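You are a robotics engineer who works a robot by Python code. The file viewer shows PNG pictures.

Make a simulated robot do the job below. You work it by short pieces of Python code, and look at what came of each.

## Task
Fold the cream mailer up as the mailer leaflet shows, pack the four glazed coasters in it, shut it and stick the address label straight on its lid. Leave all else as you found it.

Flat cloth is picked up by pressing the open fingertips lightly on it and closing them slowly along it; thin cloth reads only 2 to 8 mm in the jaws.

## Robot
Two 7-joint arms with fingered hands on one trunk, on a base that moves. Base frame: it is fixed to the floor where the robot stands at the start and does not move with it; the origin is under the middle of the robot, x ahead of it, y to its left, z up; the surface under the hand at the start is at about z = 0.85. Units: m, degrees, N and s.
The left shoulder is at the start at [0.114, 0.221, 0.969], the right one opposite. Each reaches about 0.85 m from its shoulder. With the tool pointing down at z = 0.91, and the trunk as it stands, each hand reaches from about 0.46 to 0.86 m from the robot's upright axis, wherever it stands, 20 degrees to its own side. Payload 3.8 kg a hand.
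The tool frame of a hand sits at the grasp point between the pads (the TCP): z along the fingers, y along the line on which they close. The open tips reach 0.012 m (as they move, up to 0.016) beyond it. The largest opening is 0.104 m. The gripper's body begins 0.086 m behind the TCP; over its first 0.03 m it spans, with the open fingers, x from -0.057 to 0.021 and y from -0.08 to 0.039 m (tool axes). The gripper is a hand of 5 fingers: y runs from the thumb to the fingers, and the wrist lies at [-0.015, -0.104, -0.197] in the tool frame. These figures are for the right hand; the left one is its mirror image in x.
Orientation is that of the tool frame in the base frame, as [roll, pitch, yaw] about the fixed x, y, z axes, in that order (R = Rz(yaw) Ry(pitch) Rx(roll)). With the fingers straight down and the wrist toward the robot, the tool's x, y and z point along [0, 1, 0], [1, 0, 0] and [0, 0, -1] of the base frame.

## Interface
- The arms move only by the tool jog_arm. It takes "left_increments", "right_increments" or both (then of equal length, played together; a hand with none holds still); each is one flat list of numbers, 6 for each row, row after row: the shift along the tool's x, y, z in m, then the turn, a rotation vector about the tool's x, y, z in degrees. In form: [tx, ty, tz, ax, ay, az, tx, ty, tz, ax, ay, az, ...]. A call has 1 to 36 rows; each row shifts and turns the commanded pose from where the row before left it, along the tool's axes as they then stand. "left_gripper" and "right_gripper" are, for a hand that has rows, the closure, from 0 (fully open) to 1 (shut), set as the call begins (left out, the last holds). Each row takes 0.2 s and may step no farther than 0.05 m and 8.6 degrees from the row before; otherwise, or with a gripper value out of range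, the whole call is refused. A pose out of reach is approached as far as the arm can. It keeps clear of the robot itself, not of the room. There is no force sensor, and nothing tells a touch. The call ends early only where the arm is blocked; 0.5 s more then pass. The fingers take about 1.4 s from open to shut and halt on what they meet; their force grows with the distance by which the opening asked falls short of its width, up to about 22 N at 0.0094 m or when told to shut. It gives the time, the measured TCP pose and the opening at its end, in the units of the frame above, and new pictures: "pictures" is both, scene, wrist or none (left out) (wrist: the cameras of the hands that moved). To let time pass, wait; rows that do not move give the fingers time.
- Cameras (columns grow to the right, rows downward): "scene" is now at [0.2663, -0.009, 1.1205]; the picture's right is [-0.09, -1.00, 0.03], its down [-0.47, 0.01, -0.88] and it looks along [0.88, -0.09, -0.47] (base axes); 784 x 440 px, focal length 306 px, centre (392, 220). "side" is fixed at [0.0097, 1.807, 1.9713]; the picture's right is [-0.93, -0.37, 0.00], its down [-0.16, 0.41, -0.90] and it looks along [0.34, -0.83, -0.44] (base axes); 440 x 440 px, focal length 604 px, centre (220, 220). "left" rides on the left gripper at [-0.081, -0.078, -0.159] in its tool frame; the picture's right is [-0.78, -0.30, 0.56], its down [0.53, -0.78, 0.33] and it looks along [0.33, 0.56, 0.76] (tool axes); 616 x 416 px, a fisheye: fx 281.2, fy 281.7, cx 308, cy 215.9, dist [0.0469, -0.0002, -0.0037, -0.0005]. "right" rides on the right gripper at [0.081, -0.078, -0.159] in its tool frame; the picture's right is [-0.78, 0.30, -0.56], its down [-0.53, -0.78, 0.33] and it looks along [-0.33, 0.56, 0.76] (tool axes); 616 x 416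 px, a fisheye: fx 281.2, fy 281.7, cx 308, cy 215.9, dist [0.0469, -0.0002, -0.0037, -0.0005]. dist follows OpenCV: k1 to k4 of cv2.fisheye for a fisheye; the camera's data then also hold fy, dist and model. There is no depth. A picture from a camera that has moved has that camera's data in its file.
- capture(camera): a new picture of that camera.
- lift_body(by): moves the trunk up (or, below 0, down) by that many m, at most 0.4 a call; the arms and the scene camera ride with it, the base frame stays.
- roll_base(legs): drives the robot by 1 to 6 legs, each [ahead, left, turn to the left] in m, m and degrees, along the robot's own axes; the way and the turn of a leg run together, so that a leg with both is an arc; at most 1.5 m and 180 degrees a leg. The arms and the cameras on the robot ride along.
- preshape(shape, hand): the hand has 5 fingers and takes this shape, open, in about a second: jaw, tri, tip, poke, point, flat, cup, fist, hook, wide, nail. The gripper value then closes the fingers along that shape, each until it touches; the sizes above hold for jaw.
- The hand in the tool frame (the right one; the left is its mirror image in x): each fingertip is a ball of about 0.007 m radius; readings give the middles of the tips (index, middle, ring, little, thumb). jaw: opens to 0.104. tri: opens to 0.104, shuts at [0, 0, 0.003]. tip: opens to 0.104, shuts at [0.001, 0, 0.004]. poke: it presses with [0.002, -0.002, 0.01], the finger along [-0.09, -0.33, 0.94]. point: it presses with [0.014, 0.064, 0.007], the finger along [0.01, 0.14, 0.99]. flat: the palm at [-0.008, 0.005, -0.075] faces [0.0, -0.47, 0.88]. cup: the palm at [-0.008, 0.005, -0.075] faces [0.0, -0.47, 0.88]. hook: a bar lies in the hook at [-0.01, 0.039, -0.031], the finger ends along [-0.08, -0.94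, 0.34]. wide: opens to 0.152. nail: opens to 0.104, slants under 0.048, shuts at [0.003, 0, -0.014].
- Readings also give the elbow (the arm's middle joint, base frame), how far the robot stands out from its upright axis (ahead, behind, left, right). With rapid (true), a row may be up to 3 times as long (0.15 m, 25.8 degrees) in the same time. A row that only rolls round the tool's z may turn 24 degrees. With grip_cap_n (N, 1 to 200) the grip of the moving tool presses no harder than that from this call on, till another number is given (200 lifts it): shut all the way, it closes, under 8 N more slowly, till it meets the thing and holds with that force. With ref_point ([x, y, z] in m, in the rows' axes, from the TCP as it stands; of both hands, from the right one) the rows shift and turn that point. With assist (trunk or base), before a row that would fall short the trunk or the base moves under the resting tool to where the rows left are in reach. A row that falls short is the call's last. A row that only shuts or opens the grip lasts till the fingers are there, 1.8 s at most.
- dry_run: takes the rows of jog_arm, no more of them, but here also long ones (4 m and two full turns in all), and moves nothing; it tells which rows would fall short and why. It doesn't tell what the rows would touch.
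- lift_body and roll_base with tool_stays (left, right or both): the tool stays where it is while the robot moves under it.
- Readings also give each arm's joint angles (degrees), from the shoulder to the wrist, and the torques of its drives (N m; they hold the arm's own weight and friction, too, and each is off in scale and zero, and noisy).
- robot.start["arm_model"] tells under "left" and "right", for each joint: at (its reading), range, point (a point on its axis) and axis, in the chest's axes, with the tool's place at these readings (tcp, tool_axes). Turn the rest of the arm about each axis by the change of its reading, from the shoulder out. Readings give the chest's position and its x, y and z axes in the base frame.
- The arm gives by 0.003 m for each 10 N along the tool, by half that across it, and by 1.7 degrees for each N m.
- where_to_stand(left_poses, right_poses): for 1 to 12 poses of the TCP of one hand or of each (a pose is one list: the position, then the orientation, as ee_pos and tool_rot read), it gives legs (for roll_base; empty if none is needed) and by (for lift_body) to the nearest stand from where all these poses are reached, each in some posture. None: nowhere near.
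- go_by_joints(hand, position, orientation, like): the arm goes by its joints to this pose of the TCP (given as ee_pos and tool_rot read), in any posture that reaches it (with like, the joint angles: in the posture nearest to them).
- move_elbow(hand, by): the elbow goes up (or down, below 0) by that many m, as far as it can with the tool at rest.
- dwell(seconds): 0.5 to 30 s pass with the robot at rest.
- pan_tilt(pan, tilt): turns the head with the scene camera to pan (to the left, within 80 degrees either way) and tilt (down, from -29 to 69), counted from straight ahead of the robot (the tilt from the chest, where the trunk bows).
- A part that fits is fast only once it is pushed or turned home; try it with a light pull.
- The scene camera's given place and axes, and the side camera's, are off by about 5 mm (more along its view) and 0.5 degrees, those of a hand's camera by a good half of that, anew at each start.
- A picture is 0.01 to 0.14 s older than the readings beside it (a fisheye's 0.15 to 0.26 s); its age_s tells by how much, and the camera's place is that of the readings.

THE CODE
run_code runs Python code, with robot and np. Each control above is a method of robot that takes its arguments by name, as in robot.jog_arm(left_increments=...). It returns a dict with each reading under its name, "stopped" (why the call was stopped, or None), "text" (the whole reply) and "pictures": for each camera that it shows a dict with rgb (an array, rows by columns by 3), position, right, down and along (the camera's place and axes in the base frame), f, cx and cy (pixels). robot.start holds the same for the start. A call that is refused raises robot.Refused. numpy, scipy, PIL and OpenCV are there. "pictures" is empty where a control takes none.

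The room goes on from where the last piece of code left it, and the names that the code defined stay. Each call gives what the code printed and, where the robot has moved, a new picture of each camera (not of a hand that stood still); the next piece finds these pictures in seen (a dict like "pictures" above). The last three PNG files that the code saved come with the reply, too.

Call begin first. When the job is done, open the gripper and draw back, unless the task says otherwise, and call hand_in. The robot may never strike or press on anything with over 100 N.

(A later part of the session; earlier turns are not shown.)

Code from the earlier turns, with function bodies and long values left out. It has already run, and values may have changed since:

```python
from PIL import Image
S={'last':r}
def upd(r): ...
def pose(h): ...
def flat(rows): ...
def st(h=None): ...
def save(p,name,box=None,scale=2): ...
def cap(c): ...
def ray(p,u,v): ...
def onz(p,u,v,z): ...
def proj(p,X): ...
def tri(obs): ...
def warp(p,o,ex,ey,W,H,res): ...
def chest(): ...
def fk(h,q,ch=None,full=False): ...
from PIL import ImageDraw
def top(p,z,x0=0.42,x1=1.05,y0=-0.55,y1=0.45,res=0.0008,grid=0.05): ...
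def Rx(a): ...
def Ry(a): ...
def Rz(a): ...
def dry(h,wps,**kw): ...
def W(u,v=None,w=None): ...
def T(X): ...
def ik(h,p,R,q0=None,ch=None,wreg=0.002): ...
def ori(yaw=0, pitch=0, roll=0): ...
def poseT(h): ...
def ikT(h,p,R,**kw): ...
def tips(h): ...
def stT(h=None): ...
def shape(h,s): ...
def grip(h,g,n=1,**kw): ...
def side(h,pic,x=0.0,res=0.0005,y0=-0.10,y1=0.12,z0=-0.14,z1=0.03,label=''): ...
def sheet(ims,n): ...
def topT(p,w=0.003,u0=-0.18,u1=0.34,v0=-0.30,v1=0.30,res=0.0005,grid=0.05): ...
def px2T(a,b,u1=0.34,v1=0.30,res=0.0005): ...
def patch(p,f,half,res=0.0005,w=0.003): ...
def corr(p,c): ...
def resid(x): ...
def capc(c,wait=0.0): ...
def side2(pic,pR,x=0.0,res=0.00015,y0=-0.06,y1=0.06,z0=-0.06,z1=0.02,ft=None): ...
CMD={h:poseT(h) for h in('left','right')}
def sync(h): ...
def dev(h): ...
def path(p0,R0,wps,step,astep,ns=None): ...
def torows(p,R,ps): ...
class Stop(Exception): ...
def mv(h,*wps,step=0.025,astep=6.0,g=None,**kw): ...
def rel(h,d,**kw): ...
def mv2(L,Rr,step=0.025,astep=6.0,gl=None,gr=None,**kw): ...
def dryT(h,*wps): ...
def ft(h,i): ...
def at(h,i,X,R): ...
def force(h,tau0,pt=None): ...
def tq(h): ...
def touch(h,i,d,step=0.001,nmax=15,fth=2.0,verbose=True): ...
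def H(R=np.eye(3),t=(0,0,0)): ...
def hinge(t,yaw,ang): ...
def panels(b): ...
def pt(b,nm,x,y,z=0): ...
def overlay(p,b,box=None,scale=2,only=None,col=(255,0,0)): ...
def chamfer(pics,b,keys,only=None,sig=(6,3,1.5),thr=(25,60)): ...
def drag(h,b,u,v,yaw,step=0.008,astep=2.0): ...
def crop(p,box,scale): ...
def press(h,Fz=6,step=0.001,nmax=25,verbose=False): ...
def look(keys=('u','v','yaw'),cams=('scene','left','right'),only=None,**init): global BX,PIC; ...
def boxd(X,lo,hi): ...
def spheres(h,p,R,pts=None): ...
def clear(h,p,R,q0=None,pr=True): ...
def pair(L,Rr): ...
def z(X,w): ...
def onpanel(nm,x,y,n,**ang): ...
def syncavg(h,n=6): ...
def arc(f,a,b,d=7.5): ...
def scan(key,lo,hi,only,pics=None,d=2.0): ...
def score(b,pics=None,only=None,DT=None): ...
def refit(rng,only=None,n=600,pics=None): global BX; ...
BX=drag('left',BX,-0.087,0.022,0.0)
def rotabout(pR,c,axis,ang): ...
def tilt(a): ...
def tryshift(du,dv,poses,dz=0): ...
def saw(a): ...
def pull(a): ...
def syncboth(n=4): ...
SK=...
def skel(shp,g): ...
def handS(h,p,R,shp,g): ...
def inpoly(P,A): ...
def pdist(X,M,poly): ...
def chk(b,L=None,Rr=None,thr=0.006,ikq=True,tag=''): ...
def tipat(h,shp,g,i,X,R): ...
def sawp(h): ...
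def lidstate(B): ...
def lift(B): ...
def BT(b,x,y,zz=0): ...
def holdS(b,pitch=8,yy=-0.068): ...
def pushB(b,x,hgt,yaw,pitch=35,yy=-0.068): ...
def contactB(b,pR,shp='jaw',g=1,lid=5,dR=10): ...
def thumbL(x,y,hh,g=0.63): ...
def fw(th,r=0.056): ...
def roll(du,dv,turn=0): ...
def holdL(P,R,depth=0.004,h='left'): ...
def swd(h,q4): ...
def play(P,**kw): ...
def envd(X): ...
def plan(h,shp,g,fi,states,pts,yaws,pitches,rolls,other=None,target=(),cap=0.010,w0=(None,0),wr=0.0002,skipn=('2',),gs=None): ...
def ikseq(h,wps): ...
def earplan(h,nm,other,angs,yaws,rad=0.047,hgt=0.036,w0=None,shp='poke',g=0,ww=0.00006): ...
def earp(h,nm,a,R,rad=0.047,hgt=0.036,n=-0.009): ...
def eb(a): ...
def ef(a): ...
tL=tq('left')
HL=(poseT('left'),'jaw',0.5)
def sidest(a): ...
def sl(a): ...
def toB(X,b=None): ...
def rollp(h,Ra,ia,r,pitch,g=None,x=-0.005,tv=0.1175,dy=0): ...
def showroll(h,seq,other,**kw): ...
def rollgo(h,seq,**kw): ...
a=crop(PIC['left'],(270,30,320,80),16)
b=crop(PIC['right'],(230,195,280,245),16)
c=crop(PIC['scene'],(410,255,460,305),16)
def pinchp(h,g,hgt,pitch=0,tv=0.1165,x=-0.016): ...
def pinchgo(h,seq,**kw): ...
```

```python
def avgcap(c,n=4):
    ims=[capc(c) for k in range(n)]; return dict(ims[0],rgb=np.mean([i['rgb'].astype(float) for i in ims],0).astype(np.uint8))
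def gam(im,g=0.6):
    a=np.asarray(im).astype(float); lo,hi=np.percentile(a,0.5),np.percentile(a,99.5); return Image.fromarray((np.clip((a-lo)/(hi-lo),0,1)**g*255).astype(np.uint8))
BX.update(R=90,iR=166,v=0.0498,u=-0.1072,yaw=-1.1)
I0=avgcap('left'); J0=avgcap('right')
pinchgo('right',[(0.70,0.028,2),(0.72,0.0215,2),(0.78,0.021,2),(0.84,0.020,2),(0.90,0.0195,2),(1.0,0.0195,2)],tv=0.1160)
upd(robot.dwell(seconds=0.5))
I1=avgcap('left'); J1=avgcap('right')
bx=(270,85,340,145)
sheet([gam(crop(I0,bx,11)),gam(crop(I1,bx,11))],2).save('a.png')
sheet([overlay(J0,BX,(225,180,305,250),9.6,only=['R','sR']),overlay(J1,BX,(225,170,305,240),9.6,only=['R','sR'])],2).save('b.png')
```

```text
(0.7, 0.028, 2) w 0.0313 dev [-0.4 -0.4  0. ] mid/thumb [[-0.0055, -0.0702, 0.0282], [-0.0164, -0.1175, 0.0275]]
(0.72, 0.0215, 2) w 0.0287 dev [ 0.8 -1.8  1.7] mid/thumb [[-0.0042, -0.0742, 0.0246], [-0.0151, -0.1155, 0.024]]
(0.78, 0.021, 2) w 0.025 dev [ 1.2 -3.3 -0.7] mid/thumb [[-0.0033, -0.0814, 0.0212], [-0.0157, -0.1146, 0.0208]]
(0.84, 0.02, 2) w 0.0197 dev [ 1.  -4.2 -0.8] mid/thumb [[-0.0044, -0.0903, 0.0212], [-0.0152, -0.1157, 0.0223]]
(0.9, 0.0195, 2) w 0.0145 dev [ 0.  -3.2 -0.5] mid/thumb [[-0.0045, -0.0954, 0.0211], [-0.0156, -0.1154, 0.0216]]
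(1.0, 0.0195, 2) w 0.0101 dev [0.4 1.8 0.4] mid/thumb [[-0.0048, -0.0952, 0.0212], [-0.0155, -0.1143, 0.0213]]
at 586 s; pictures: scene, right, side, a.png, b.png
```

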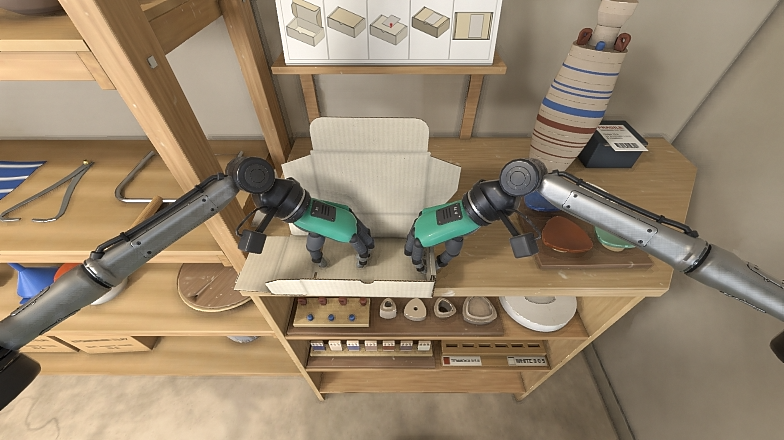

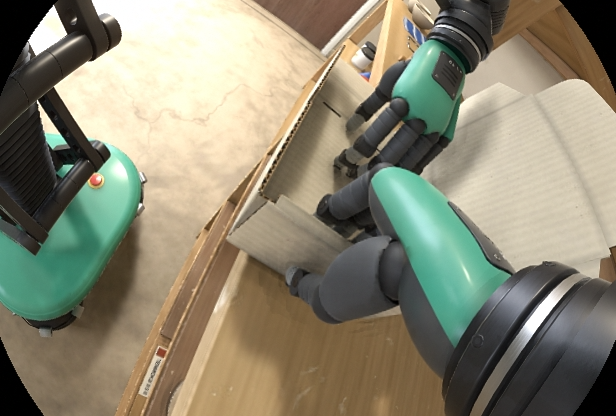

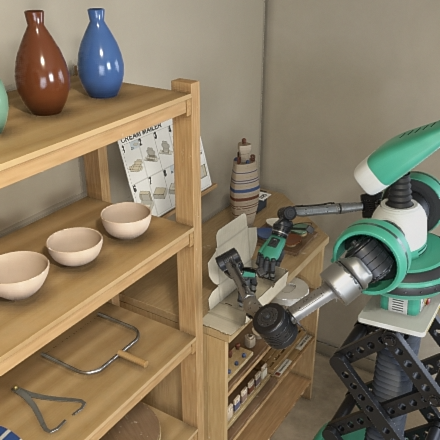

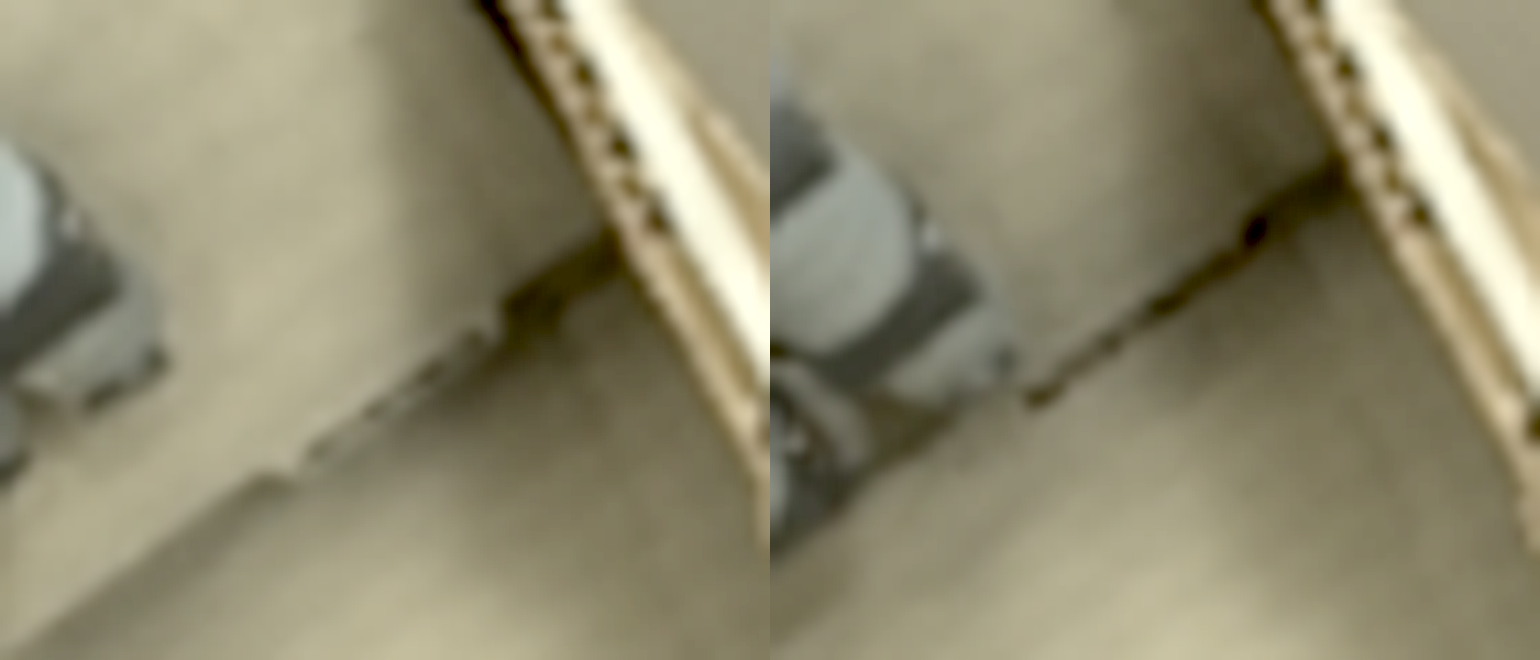

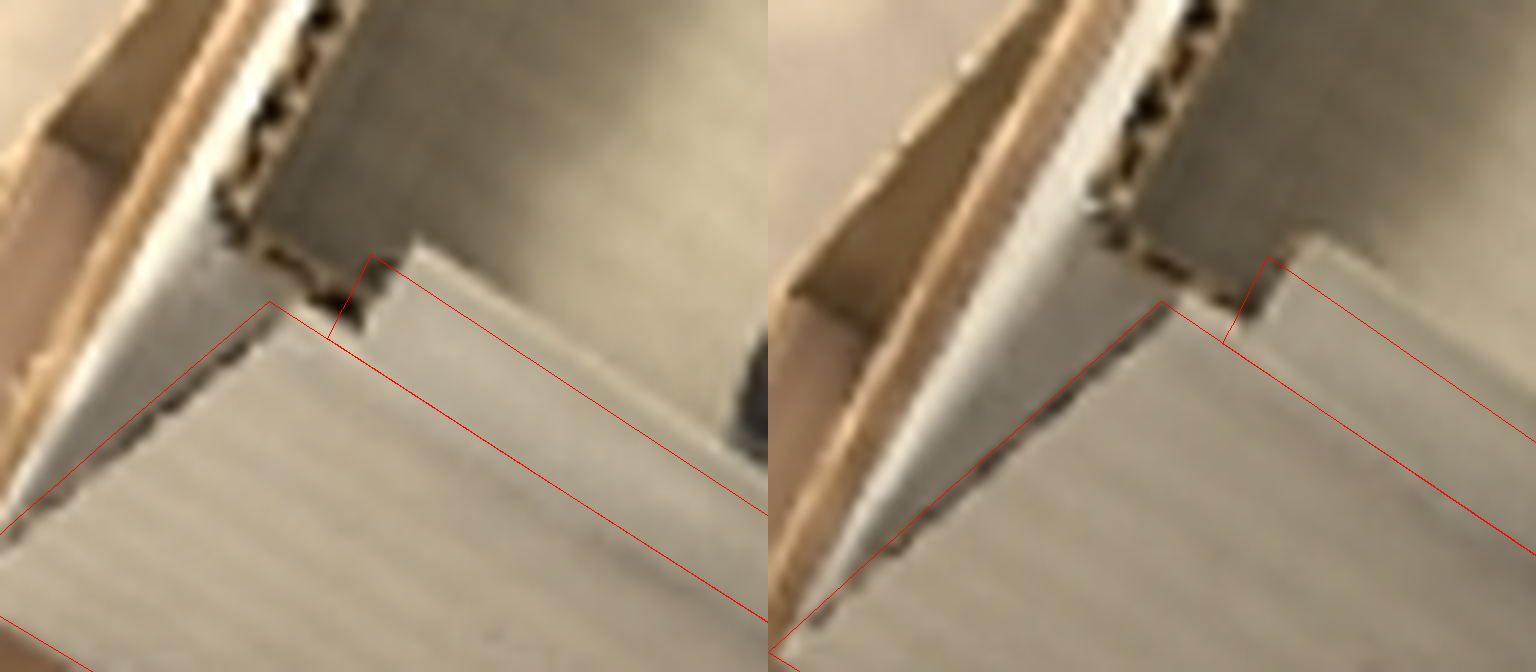

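```python
tR=tq('right')
for hgt,pit in [(0.0175,1),(0.0155,-1),(0.0135,-3),(0.012,-5),(0.0105,-6)]:
    pinchgo('right',[(1.0,hgt,pit)],tv=0.1150); print('   F',force('right',tR))
upd(robot.dwell(seconds=0.5)); I2=avgcap('left')
for g in (0.92,0.88,0.84,0.78):
    grip('right',g,n=2); print(g,S['right_width'],dev('right')[0],np.round(toB(tips('right'))[[1,4]],4).tolist())
rel('right',[0,0.003,0.012]); grip('right',0.6,n=2); rel('right',[0,0.003,0.015])
upd(robot.dwell(seconds=0.5)); I3=avgcap('left')
sheet([gam(crop(I2,bx,11)),gam(crop(I3,bx,11))],2).save('a.png')
gam(crop(I3,(150,0,450,220),3.2),0.8).save('b.png')
```

```text
(1.0, 0.0175, 1) w 0.0092 dev [0.6 1.1 2.5] mid/thumb [[-0.0045, -0.0949, 0.021], [-0.0154, -0.1139, 0.0213]]
   F [-0.8 -1.2  3.8]
(1.0, 0.0155, -1) w 0.0091 dev [0.4 1.5 2.8] mid/thumb [[-0.0049, -0.0955, 0.0196], [-0.0157, -0.1143, 0.0192]]
   F [-1.3 -2.9  9.4]
(1.0, 0.0135, -3) w 0.0092 dev [0.4 1.6 4.9] mid/thumb [[-0.0049, -0.0954, 0.0191], [-0.0156, -0.1143, 0.0193]]
   F [-2.1 -2.6 12. ]
(1.0, 0.012, -5) w 0.0093 dev [1.  2.3 7.7] mid/thumb [[-0.0043, -0.0946, 0.0197], [-0.015, -0.1135, 0.0207]]
   F [-1.3 -2.4 14.3]
(1.0, 0.0105, -6) w 0.0089 dev [0.9 2.4 9.3] mid/thumb [[-0.0044, -0.0945, 0.0195], [-0.0152, -0.1134, 0.0207]]
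   F [-0.3 -4.7 16.5]
0.92 0.0104 [-1.1  1.   3.1] [[-0.0058, -0.0937, 0.0112], [-0.0173, -0.1154, 0.015]]
0.88 0.0114 [-0.8  1.   2.8] [[-0.0061, -0.0926, 0.0111], [-0.0166, -0.1176, 0.0142]]
0.84 0.0152 [-1.3  2.1  3.6] [[-0.0059, -0.0905, 0.0119], [-0.0173, -0.1187, 0.0144]]
0.78 0.0264 [ 0.6 -0.4  3. ] [[-0.005, -0.087, 0.0094], [-0.0157, -0.1262, 0.0145]]
r [-0.1264 -0.0515  0.0225] dev [-1.1  2.1 -2.1] [-0.1  0.   0.1] w 0.0237 q [ 60  41 -66 100  83 -69 -39]
r [-0.1255 -0.0508  0.0381] dev [-0.2 -0.2 -1.5] [-0.1 -0.1 -0. ] w 0.0427 q [ 61  41 -66 101  84 -70 -38]
at 597 s; pictures: scene, right, side, a.png, b.png
```

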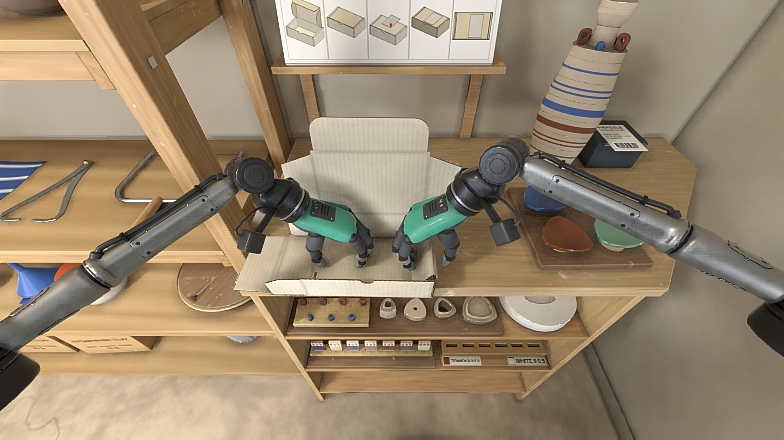

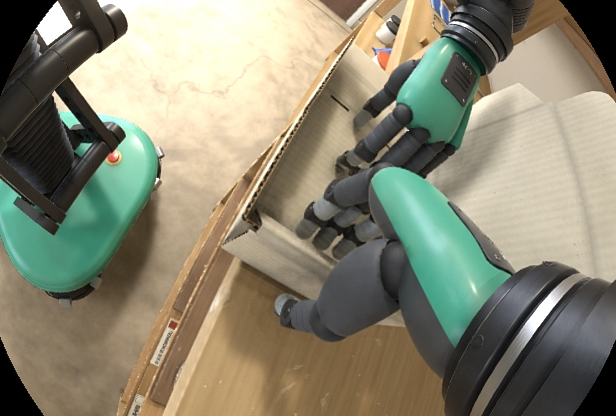

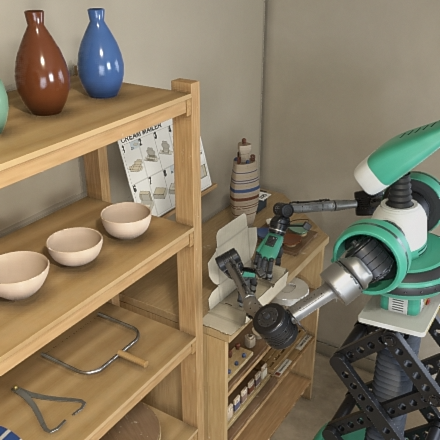

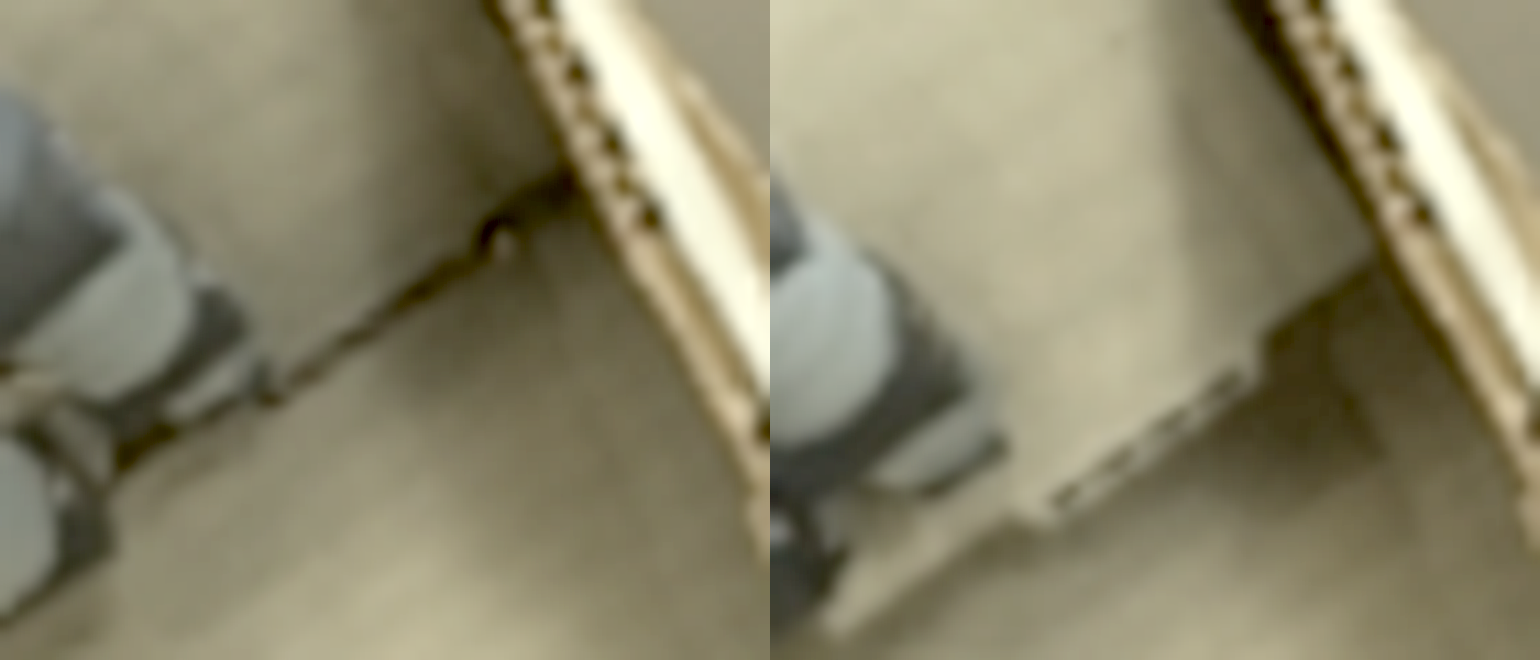

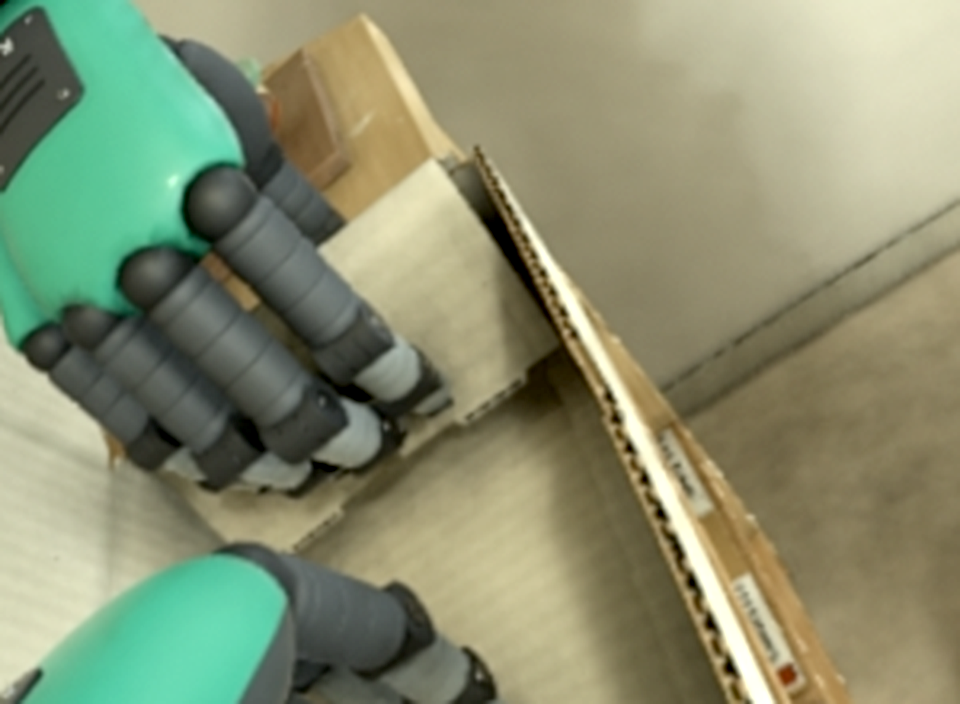

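```python
for pit in (18,-12): chk(dict(BX,iR=180),HL,(pinchp('right',0.93,0.02,pit),'jaw',0.93))
def pinchc(h,hgt,pitch,x=-0.016,v=0.1050):
    s=1 if h=='right' else -1; R=ori(BX['yaw']+s*90,pitch); return (BT(BX,x,-s*v,hgt)-R@[0,0,0.003],R)
pinchgo('right',[(0.62,0.028,5),(0.68,0.022,10),(0.76,0.019,14),(0.84,0.018,17),(0.90,0.018,18)],tv=0.1150)
mv('right',pinchc('right',0.021,18),g=1.0); grip('right',1.0)
tR=tq('right'); upd(robot.dwell(seconds=0.5)); IM=[avgcap('left')]
for hgt,pit in [(0.016,18),(0.016,10),(0.015,2),(0.015,-5),(0.015,-12)]:
    mv('right',pinchc('right',hgt,pit),step=0.002,astep=2,quiet=True); print(hgt,pit,S['right_width'],dev('right'),np.round(toB(tips('right'))[[1,4]],4).tolist())
    if pit in(2,-12): upd(robot.dwell(seconds=0.5)); IM.append(avgcap('left'))
sheet([gam(crop(i,(265,40,345,140),6.4)) for i in IM],3).save('a.png')
```

```text
L q[ 46  41 -50  98  83 -71 -48] base:thumb2 3, table:thumb2 4 | R q[ 44  47 -52  98 104 -58 -63] eFR:index0 2, eBR:little1 -5, R:little1 -1, sR:little1 -5, iR:little1 -7 | hh middle0-middle0 75
 L q[ 46  41 -50  98  83 -71 -48] base:thumb2 3, table:thumb2 4 | R q[ 62  39 -69  99  79 -73 -35] base:index2 5, eFR:middle2 3, eBR:ring2 3, R:thumb2 -0, iR:middle2 -0 | hh middle0-palm 51
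(0.62, 0.028, 5) w 0.0405 dev [ 1.6 -0.1  1.2] mid/thumb [[-0.0029, -0.0596, 0.0326], [-0.0138, -0.1177, 0.0274]]
(0.68, 0.022, 10) w 0.0324 dev [ 0.9 -3.4  0.9] mid/thumb [[-0.0033, -0.074, 0.0314], [-0.0158, -0.1137, 0.0252]]
(0.76, 0.019, 14) w 0.0248 dev [ 2.8 -4.1  0.6] mid/thumb [[-0.0021, -0.0844, 0.0293], [-0.0149, -0.1145, 0.0225]]
(0.84, 0.018, 17) w 0.0175 dev [ 1.4 -5.  -1. ] mid/thumb [[-0.004, -0.094, 0.0259], [-0.0162, -0.1146, 0.0213]]
(0.9, 0.018, 18) w 0.0157 dev [ 2.  -2.2  0.3] mid/thumb [[-0.0034, -0.0944, 0.0268], [-0.0157, -0.115, 0.0217]]
r [-0.1233 -0.0559  0.0249] dev [ 1.9 -0.1  1. ] [-0.4 -0.1  0.1] w 0.0126 q [ 46  48 -55  98 106 -57 -63]
0.016 18 0.0121 (array([ 0.8, -0.1,  6.6]), array([-0.3, -0.2,  0.2])) [[-0.0038, -0.0962, 0.0261], [-0.0155, -0.1142, 0.0216]]
0.016 10 0.0112 (array([1.3, 0.2, 6.8]), array([-0. , -0.4, -0.1])) [[-0.0031, -0.0956, 0.0252], [-0.0148, -0.1139, 0.0231]]
0.015 2 0.0113 (array([1.2, 1.2, 6.4]), array([ 0.2, -0.4, -0.1])) [[-0.0051, -0.0949, 0.0236], [-0.0154, -0.1139, 0.0219]]
0.015 -5 0.0114 (array([2.2, 1.3, 6.3]), array([ 0.4, -0.2,  0. ])) [[-0.0027, -0.0955, 0.0238], [-0.0144, -0.1136, 0.023]]
0.015 -12 0.0119 (array([2.1, 1.3, 4.8]), array([ 0.2, -0.4,  0. ])) [[-0.0028, -0.0953, 0.0213], [-0.0143, -0.1146, 0.0238]]
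at 611 s; pictures: scene, right, side, a.png
```

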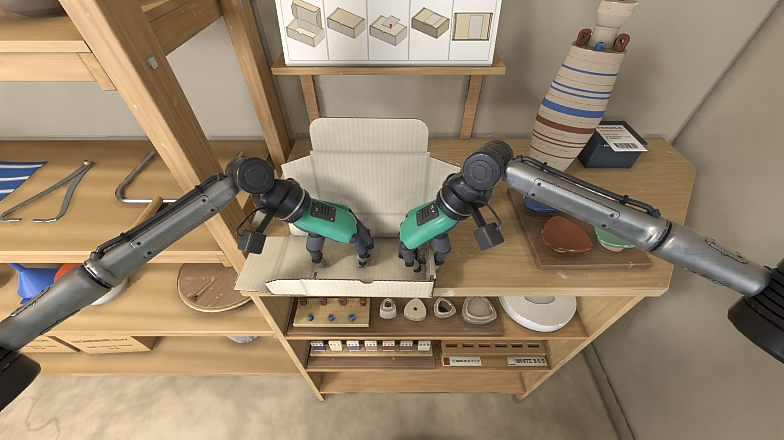

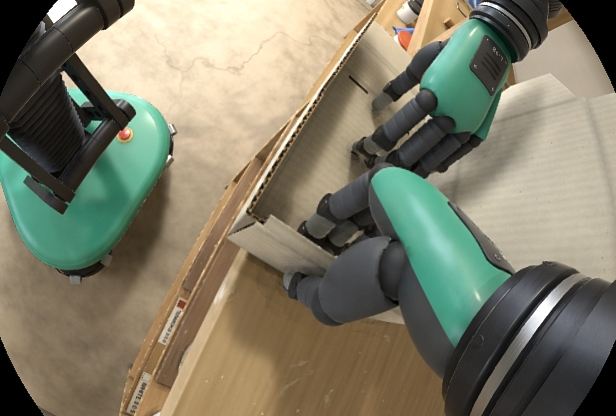

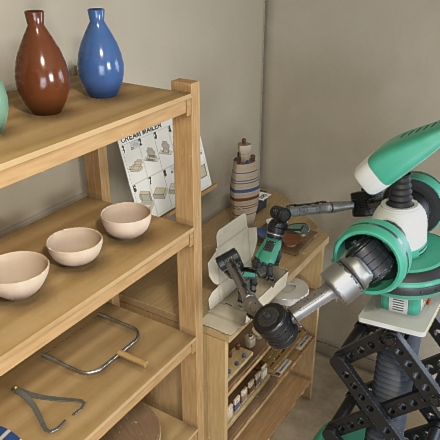

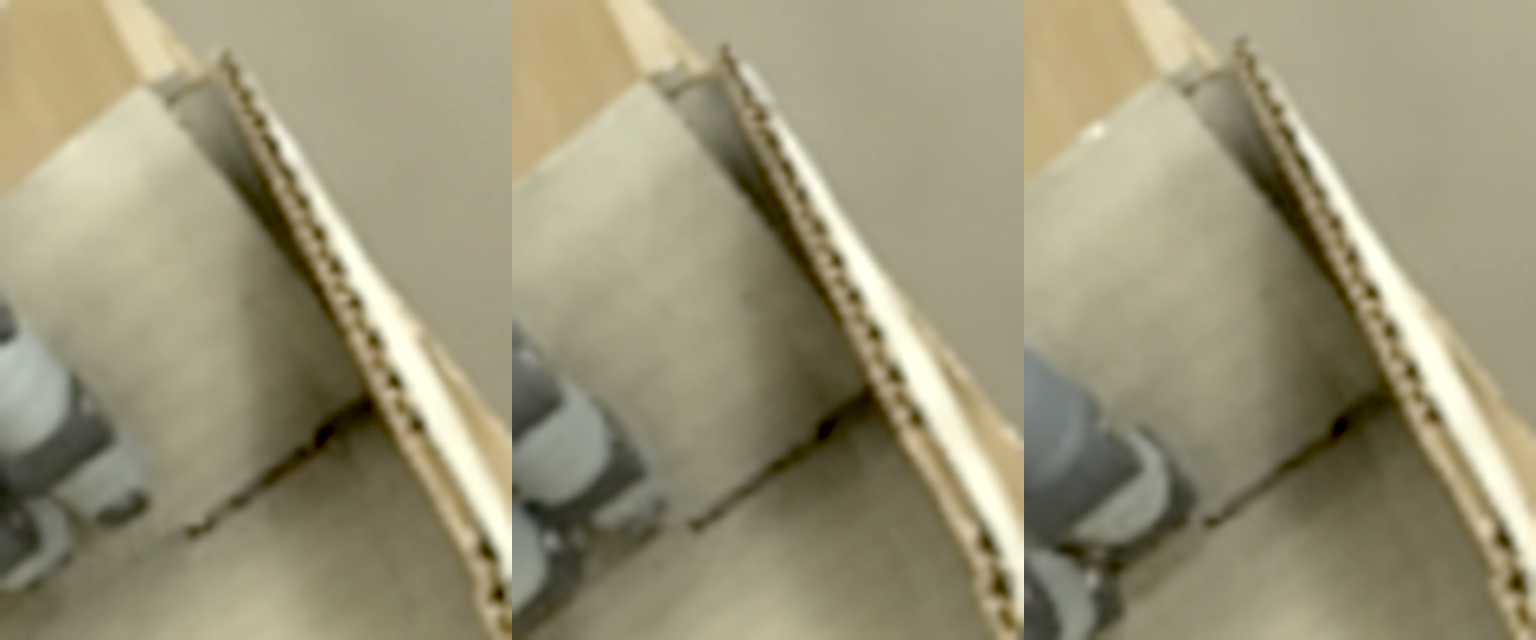

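```python
IM=[]
for g in (0.92,0.86,0.80,0.72):
    grip('right',g,n=2); upd(robot.dwell(seconds=0.5)); IM.append(avgcap('left',2)); print(g,S['right_width'],dev('right')[0],np.round(toB(tips('right'))[[1,4]],4).tolist())
sheet([gam(crop(i,(265,40,345,150),4.8)) for i in IM],4).save('a.png')
```

```text
0.92 0.012 [0.7 1.7 2.6] [[-0.0056, -0.0941, 0.0174], [-0.0163, -0.1147, 0.0203]]
0.86 0.0144 [ 0.3  1.6 -1.6] [[-0.0057, -0.0939, 0.0141], [-0.0157, -0.1169, 0.017]]
0.8 0.019 [ 0.   1.7 -1.8] [[-0.0047, -0.0899, 0.0113], [-0.0158, -0.1174, 0.0168]]
0.72 0.0276 [-0.2  0.5  1.6] [[-0.0053, -0.0829, 0.0116], [-0.0167, -0.1263, 0.0213]]
at 617 s; pictures: scene, right, side, a.png
```

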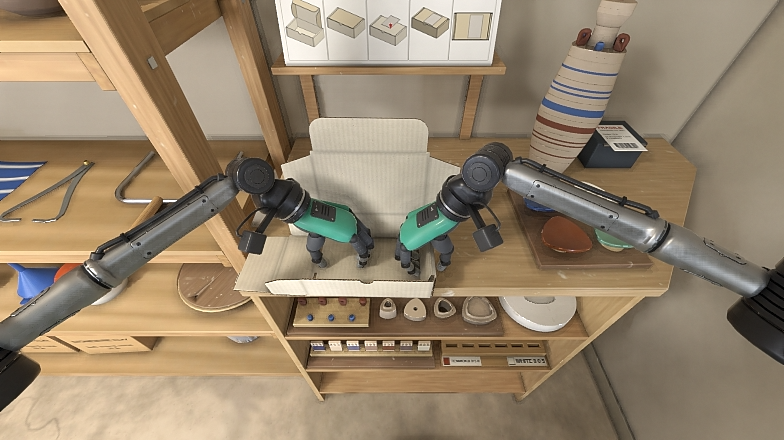

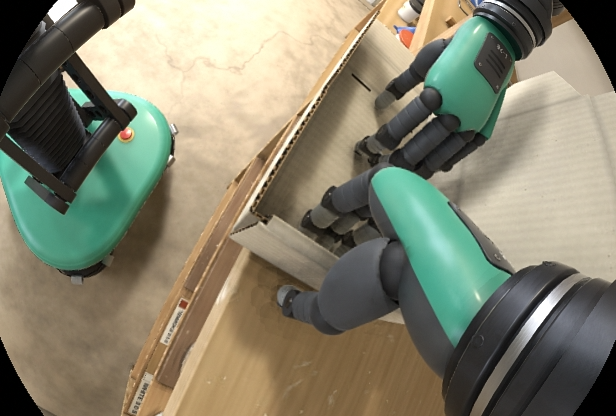

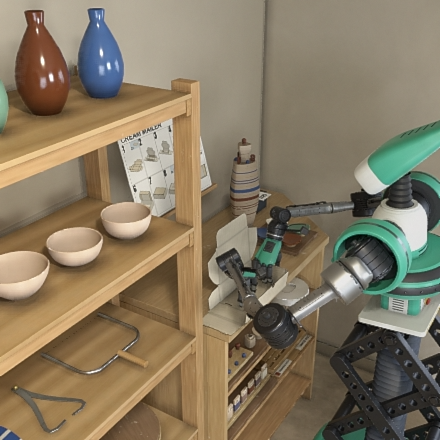

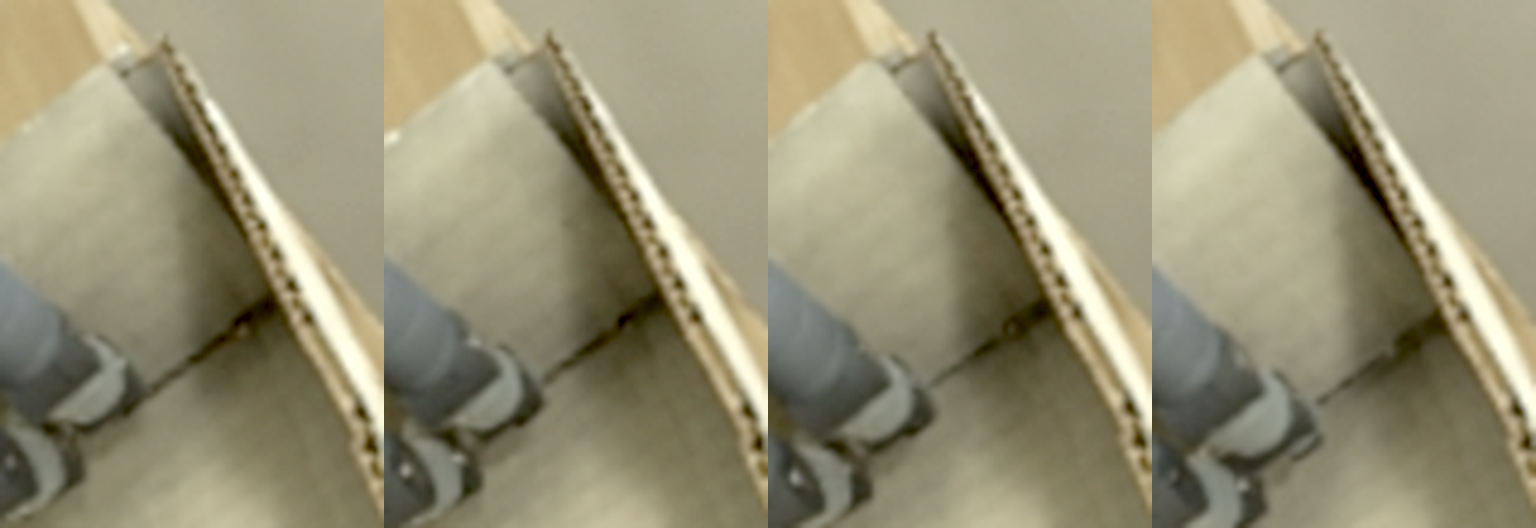

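```python
print('left dev',dev('left'),force('left',tL),S['left_fingertips'],np.round(tips('left')[:,2],4))
print({k:list(v) for k,v in SK.items()})
print(np.round(skel('fist',0).reshape(5,-1),3) if 'fist' in SK else None)
look(None); BX.update(iR=168); refit(dict(u=0.002,v=0.002,yaw=1,F=4,B=4),n=200)
sheet([overlay(PIC['left'],BX,None,1.3),overlay(PIC['right'],BX,None,1.3)],1).save('a.png')
```

```text
left dev (array([ 0.6, -3.3, 11.3]), array([-0.2, -0.6,  0.2])) [ 1.  -1.3 19.4] [[-0.0063, 0.0337, 0.0039], [0.0104, 0.0323, 0.0033], [0.0274, 0.0344, -0.0003], [0.0427, 0.0364, -0.0111], [-0.0004, -0.0342, 0.0035]] [0.0105 0.0112 0.015  0.026  0.0107]
{'jaw': [0, 0.6, 1], 'nail': [0.5, 0.7, 1], 'tip': [0, 0.5, 1], 'poke': [0], 'point': [0], 'flat': [0]}
None
{'u': -0.1068, 'v': 0.0497, 'yaw': -0.8293, 'F': 82.8033, 'B': 84.2241} score 0.41
at 618 s; pictures: scene, side, a.png
```

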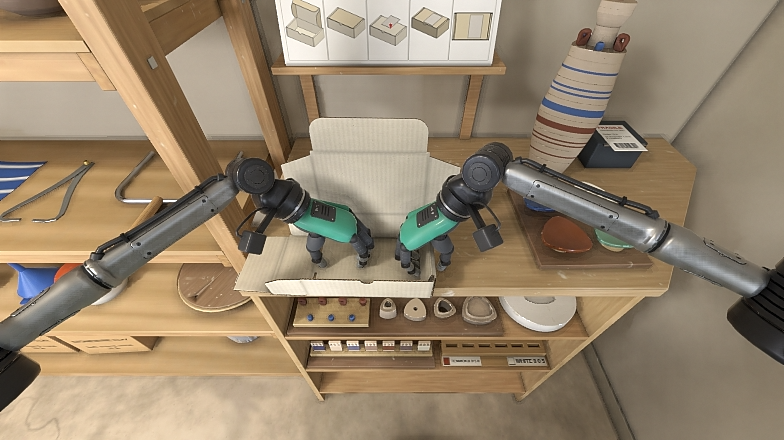

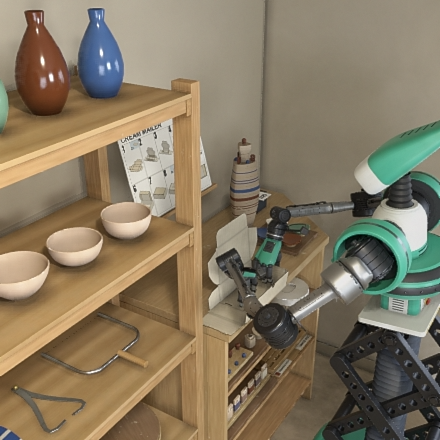

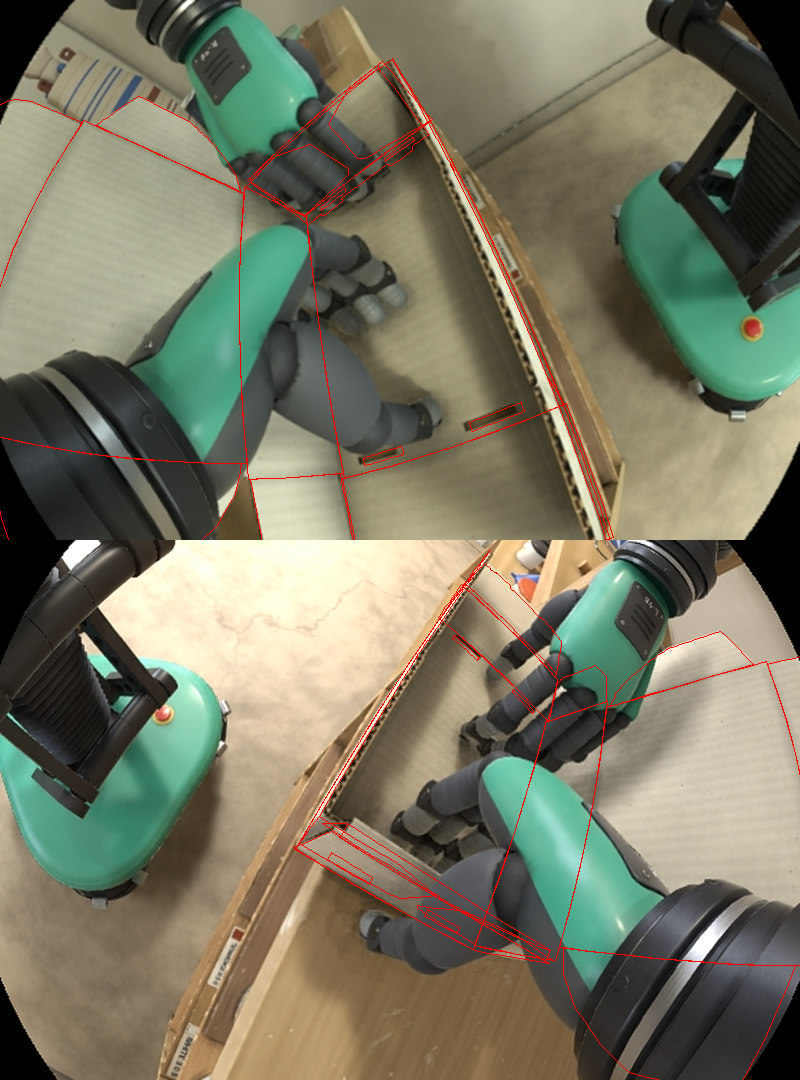

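```python
BX.update(u=-0.1068,v=0.0498,yaw=-1.0,iR=180,R=90)
PR=pinchc('right',0.019,0,x=0.0)
def topp(h,hgt,x=-0.050,v=0.1035,yaw=25,pitch=12):
    s=1 if h=='left' else -1
    return tipat(h,'jaw',0.5,1,BT(BX,x,-s*v,hgt),ori(BX['yaw']-s*yaw,pitch))
for yw in (10,25,40): chk(BX,(topp('left',0.0755,yaw=yw),'jaw',0.5),(PR,'jaw',0.92),tag=yw)
up=(z(CMD['left'][0],0.10),CMD['left'][1]); mid=(BT(BX,-0.09,0.0,0.125),ori(-50,8)); hov=topp('left',0.10)
for w_ in (up,mid,hov): chk(BX,(w_,'jaw',0.5),(PR,'jaw',0.92))
ikseq('left',[up,mid,hov,topp('left',0.06)])
dryT('left',up,mid,hov,topp('left',0.06))
```

```text
10 L q[ 25  10 -61 126 -15 -95  49] eFR:middle2 3, R:middle2 4, sR:middle2 2, iR:middle2 3 | R q[ 57  42 -62  96  88 -66 -47] eFR:index2 4, eBR:middle2 2, R:thumb2 0, iR:middle2 1 | hh middle0-palm 11
25 L q[ 20  15 -53 130  -3 -84  33] eFR:middle2 3, R:middle2 4, sR:middle2 2, iR:middle2 3 | R q[ 57  42 -62  96  88 -66 -47] eFR:index2 4, eBR:middle2 2, R:thumb2 0, iR:middle2 1 | hh little2-palm 8
40 L q[ 20  20 -46 130  14 -76  18] eFR:middle2 3, R:middle2 4, sR:middle2 2, iR:middle2 3 | R q[ 57  42 -62  96  88 -66 -47] eFR:index2 4, eBR:middle2 2, R:thumb2 0, iR:middle2 1 | hh little2-palm 0
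 L q[ 54  42 -47 102  87 -79 -41]  | R q[ 57  42 -62  96  88 -66 -47] eFR:index2 4, eBR:middle2 2, R:thumb2 0, iR:middle2 1 | hh middle0-palm 65
 L q[ 30  42 -35 138  48 -76  13]  | R q[ 57  42 -62  96  88 -66 -47] eFR:index2 4, eBR:middle2 2, R:thumb2 0, iR:middle2 1 | hh middle1-palm 58
 L q[ 25  14 -53 131  -1 -89  34]  | R q[ 57  42 -62  96  88 -66 -47] eFR:index2 4, eBR:middle2 2, R:thumb2 0, iR:middle2 1 | hh ring1-palm 9
[ 54  42 -47 102  87 -79 -41] [ 31  43 -37 138  48 -75  14] [ 31  19 -58 131   3 -89  41] [ 28  22 -60 129   0 -82  43]
every row is in reach
at 618 s; pictures: scene, side
```

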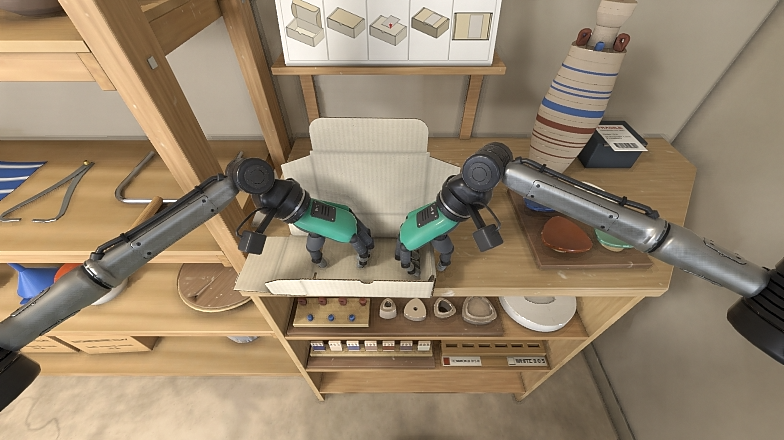

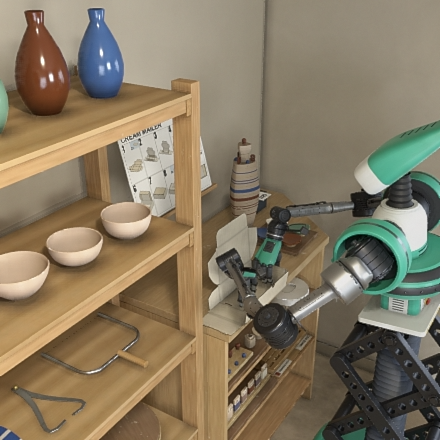

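```python
PR=pinchc('right',0.019,0,x=0.005)
topq=lambda hgt,**k: topp('left',hgt,**dict(dict(x=-0.052,yaw=22,pitch=16),**k))
chk(BX,(topq(0.0755),'jaw',0.5),(PR,'jaw',0.92)); chk(BX,(topq(0.10),'jaw',0.5),(PR,'jaw',0.92))
mv('right',pinchp('right',0.70,0.025,-4,tv=0.1185),step=0.005)
mv('right',pinchp('right',0.70,0.025,0,tv=0.1185,x=0.005),step=0.005)
pinchgo('right',[(0.76,0.020,0),(0.83,0.019,0),(0.90,0.019,0)],tv=0.1150,x=0.005)
mv('right',pinchc('right',0.019,0,x=0.005),g=1.0); grip('right',1.0); mv('right',pinchc('right',0.0165,0,x=0.005))
rel('left',[0,0,0.02],step=0.007); syncavg('left',4)
mv('left',up,mid,topq(0.10))
look(None); refit(dict(u=0.002,v=0.002,yaw=1,F=4,B=4),n=200)
sheet([overlay(PIC['left'],BX,None,1.3),overlay(PIC['right'],BX,None,1.3)],1).save('a.png')
print(np.round(toB(tips('left')),4),np.round(toB(tips('right')),4))
```

```text
L q[ 16  14 -54 131 -12 -81  34] eFR:middle2 3, R:middle2 4, sR:middle2 2, iR:middle2 3 | R q[ 57  41 -62  95  89 -66 -47] eFR:index2 5, eBR:middle2 2, R:thumb2 0, iR:middle2 1 | hh little2-palm 17
 L q[ 20  14 -55 132  -9 -86  35]  | R q[ 57  41 -62  95  89 -66 -47] eFR:index2 5, eBR:middle2 2, R:thumb2 0, iR:middle2 1 | hh ring1-palm 18
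r [-0.1242 -0.0442  0.0253] dev [ 0.2  0.3 -0.7] [-0.4 -0.3 -0.2] w 0.0284 q [ 59  40 -65 100  83 -68 -39]
r [-0.1034 -0.0453  0.0263] dev [ 0.  -0.3 -1.3] [-0.3  0.1 -0.3] w 0.0298 q [ 59  40 -64  95  88 -66 -45]
(0.76, 0.02, 0) w 0.0228 dev [ 1.6 -2.9  0.1] mid/thumb [[0.0179, -0.08, 0.0185], [0.0053, -0.115, 0.0201]]
(0.83, 0.019, 0) w 0.0199 dev [ 0.5 -1.8 -0.1] mid/thumb [[0.0162, -0.0856, 0.0193], [0.0056, -0.1146, 0.0201]]
(0.9, 0.019, 0) w 0.013 dev [-0.4 -2.7 -0.2] mid/thumb [[0.0156, -0.094, 0.0197], [0.005, -0.116, 0.0203]]
r [-0.1037 -0.0552  0.0217] dev [-0.   0.  -0.3] [-0.1 -0.1 -0.1] w 0.01 q [ 58  41 -64  95  89 -66 -47]
r [-0.1038 -0.0551  0.0221] dev [-0.1  0.1  2.6] [-0.2 -0.1 -0. ] w 0.0093 q [ 58  41 -64  95  89 -66 -47]
l [-0.1085  0.1093  0.0217] dev [ 0.2  1.6 -1.3] [ 0.  -0.1  0.2] w 0.0523 q [ 47  42 -49  98  84 -72 -48]
sync left [ 0.4 -0.8  0.8] [0.5 0.3 0.5]
l [-0.1975 -0.0503  0.0953] dev [-2.5 -0.2  1.4] [0.1 0.2 0. ] w 0.0523 q [ 36  22 -66 133  -1 -88  51]
{'u': -0.1041, 'v': 0.0524, 'yaw': -3.161, 'F': 85.3913, 'B': 83.7651} score 0.39
[[-0.0587 -0.124   0.1009]
 [-0.0532 -0.1077  0.1006]
 [-0.0473 -0.0929  0.1049]
 [-0.043  -0.0782  0.1159]
 [-0.1177 -0.0958  0.0831]] [[ 0.0016 -0.0987  0.0185]
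 [ 0.0185 -0.098   0.021 ]
 [ 0.0347 -0.0976  0.022 ]
 [ 0.0501 -0.0968  0.033 ]
 [ 0.0076 -0.1175  0.0198]]
at 633 s; pictures: scene, right, left, side, a.png
```

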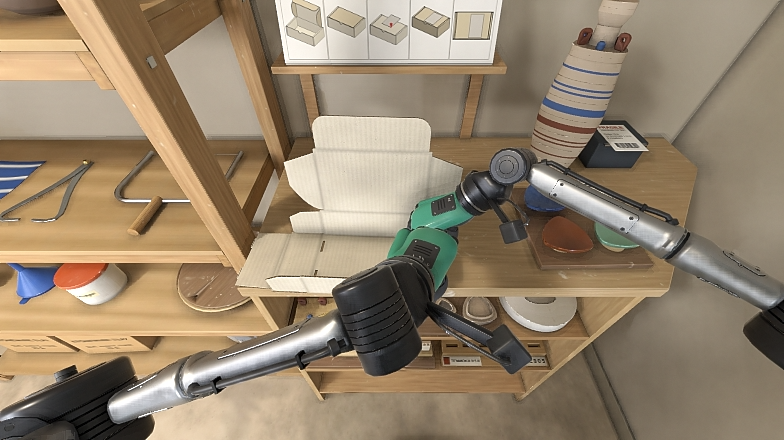

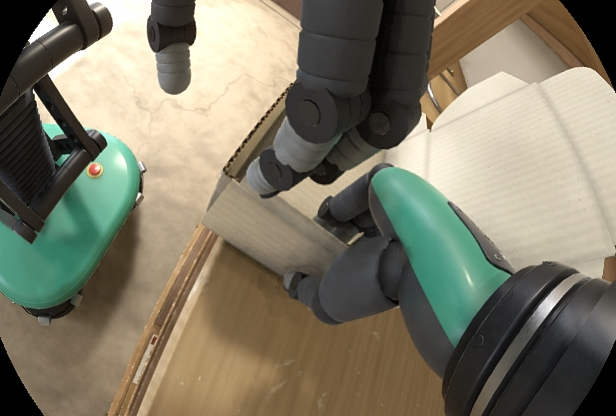

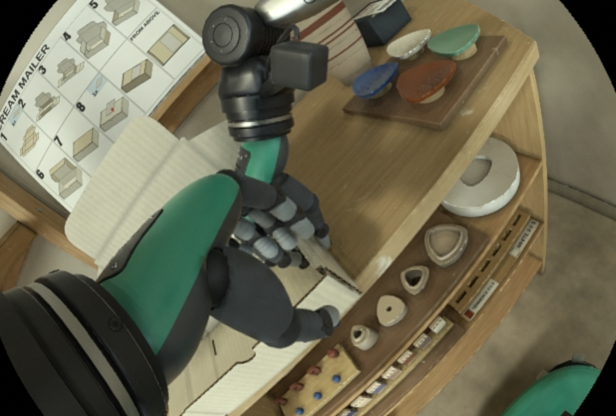

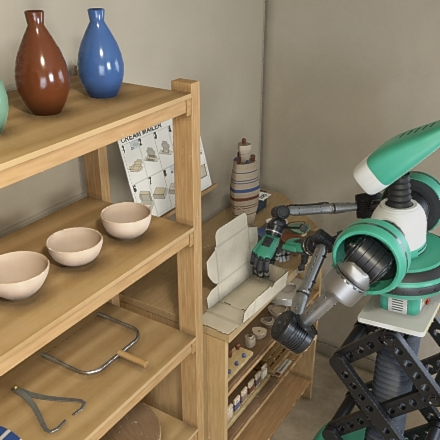

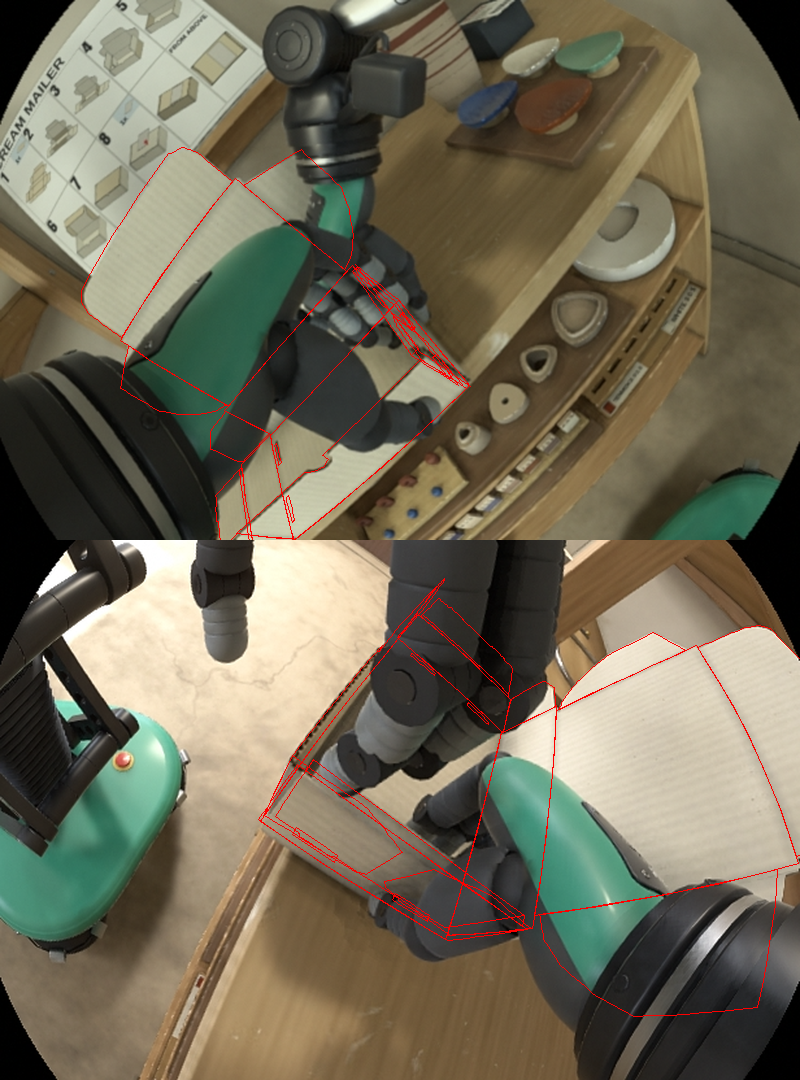

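```python
I=avgcap('left')
a=gam(crop(I,(285,225,375,315),9),0.8); b=overlay(I,BX,(285,225,375,315),9,only=['R','sR','iR','F'])
d=ImageDraw.Draw(b)
for hh in (0.066,0.0755,0.09,0.1):
    X=toB(tips('left')[1]); uv=(proj(I,W(BT(BX,X[0],X[1],hh)))+0.5-[285,225])*9; d.ellipse([uv[0]-4,uv[1]-4,uv[0]+4,uv[1]+4],outline=(0,255,0))
sheet([a,b],2).save('a.png')
```

```text
at 633 s; pictures: a.png
```

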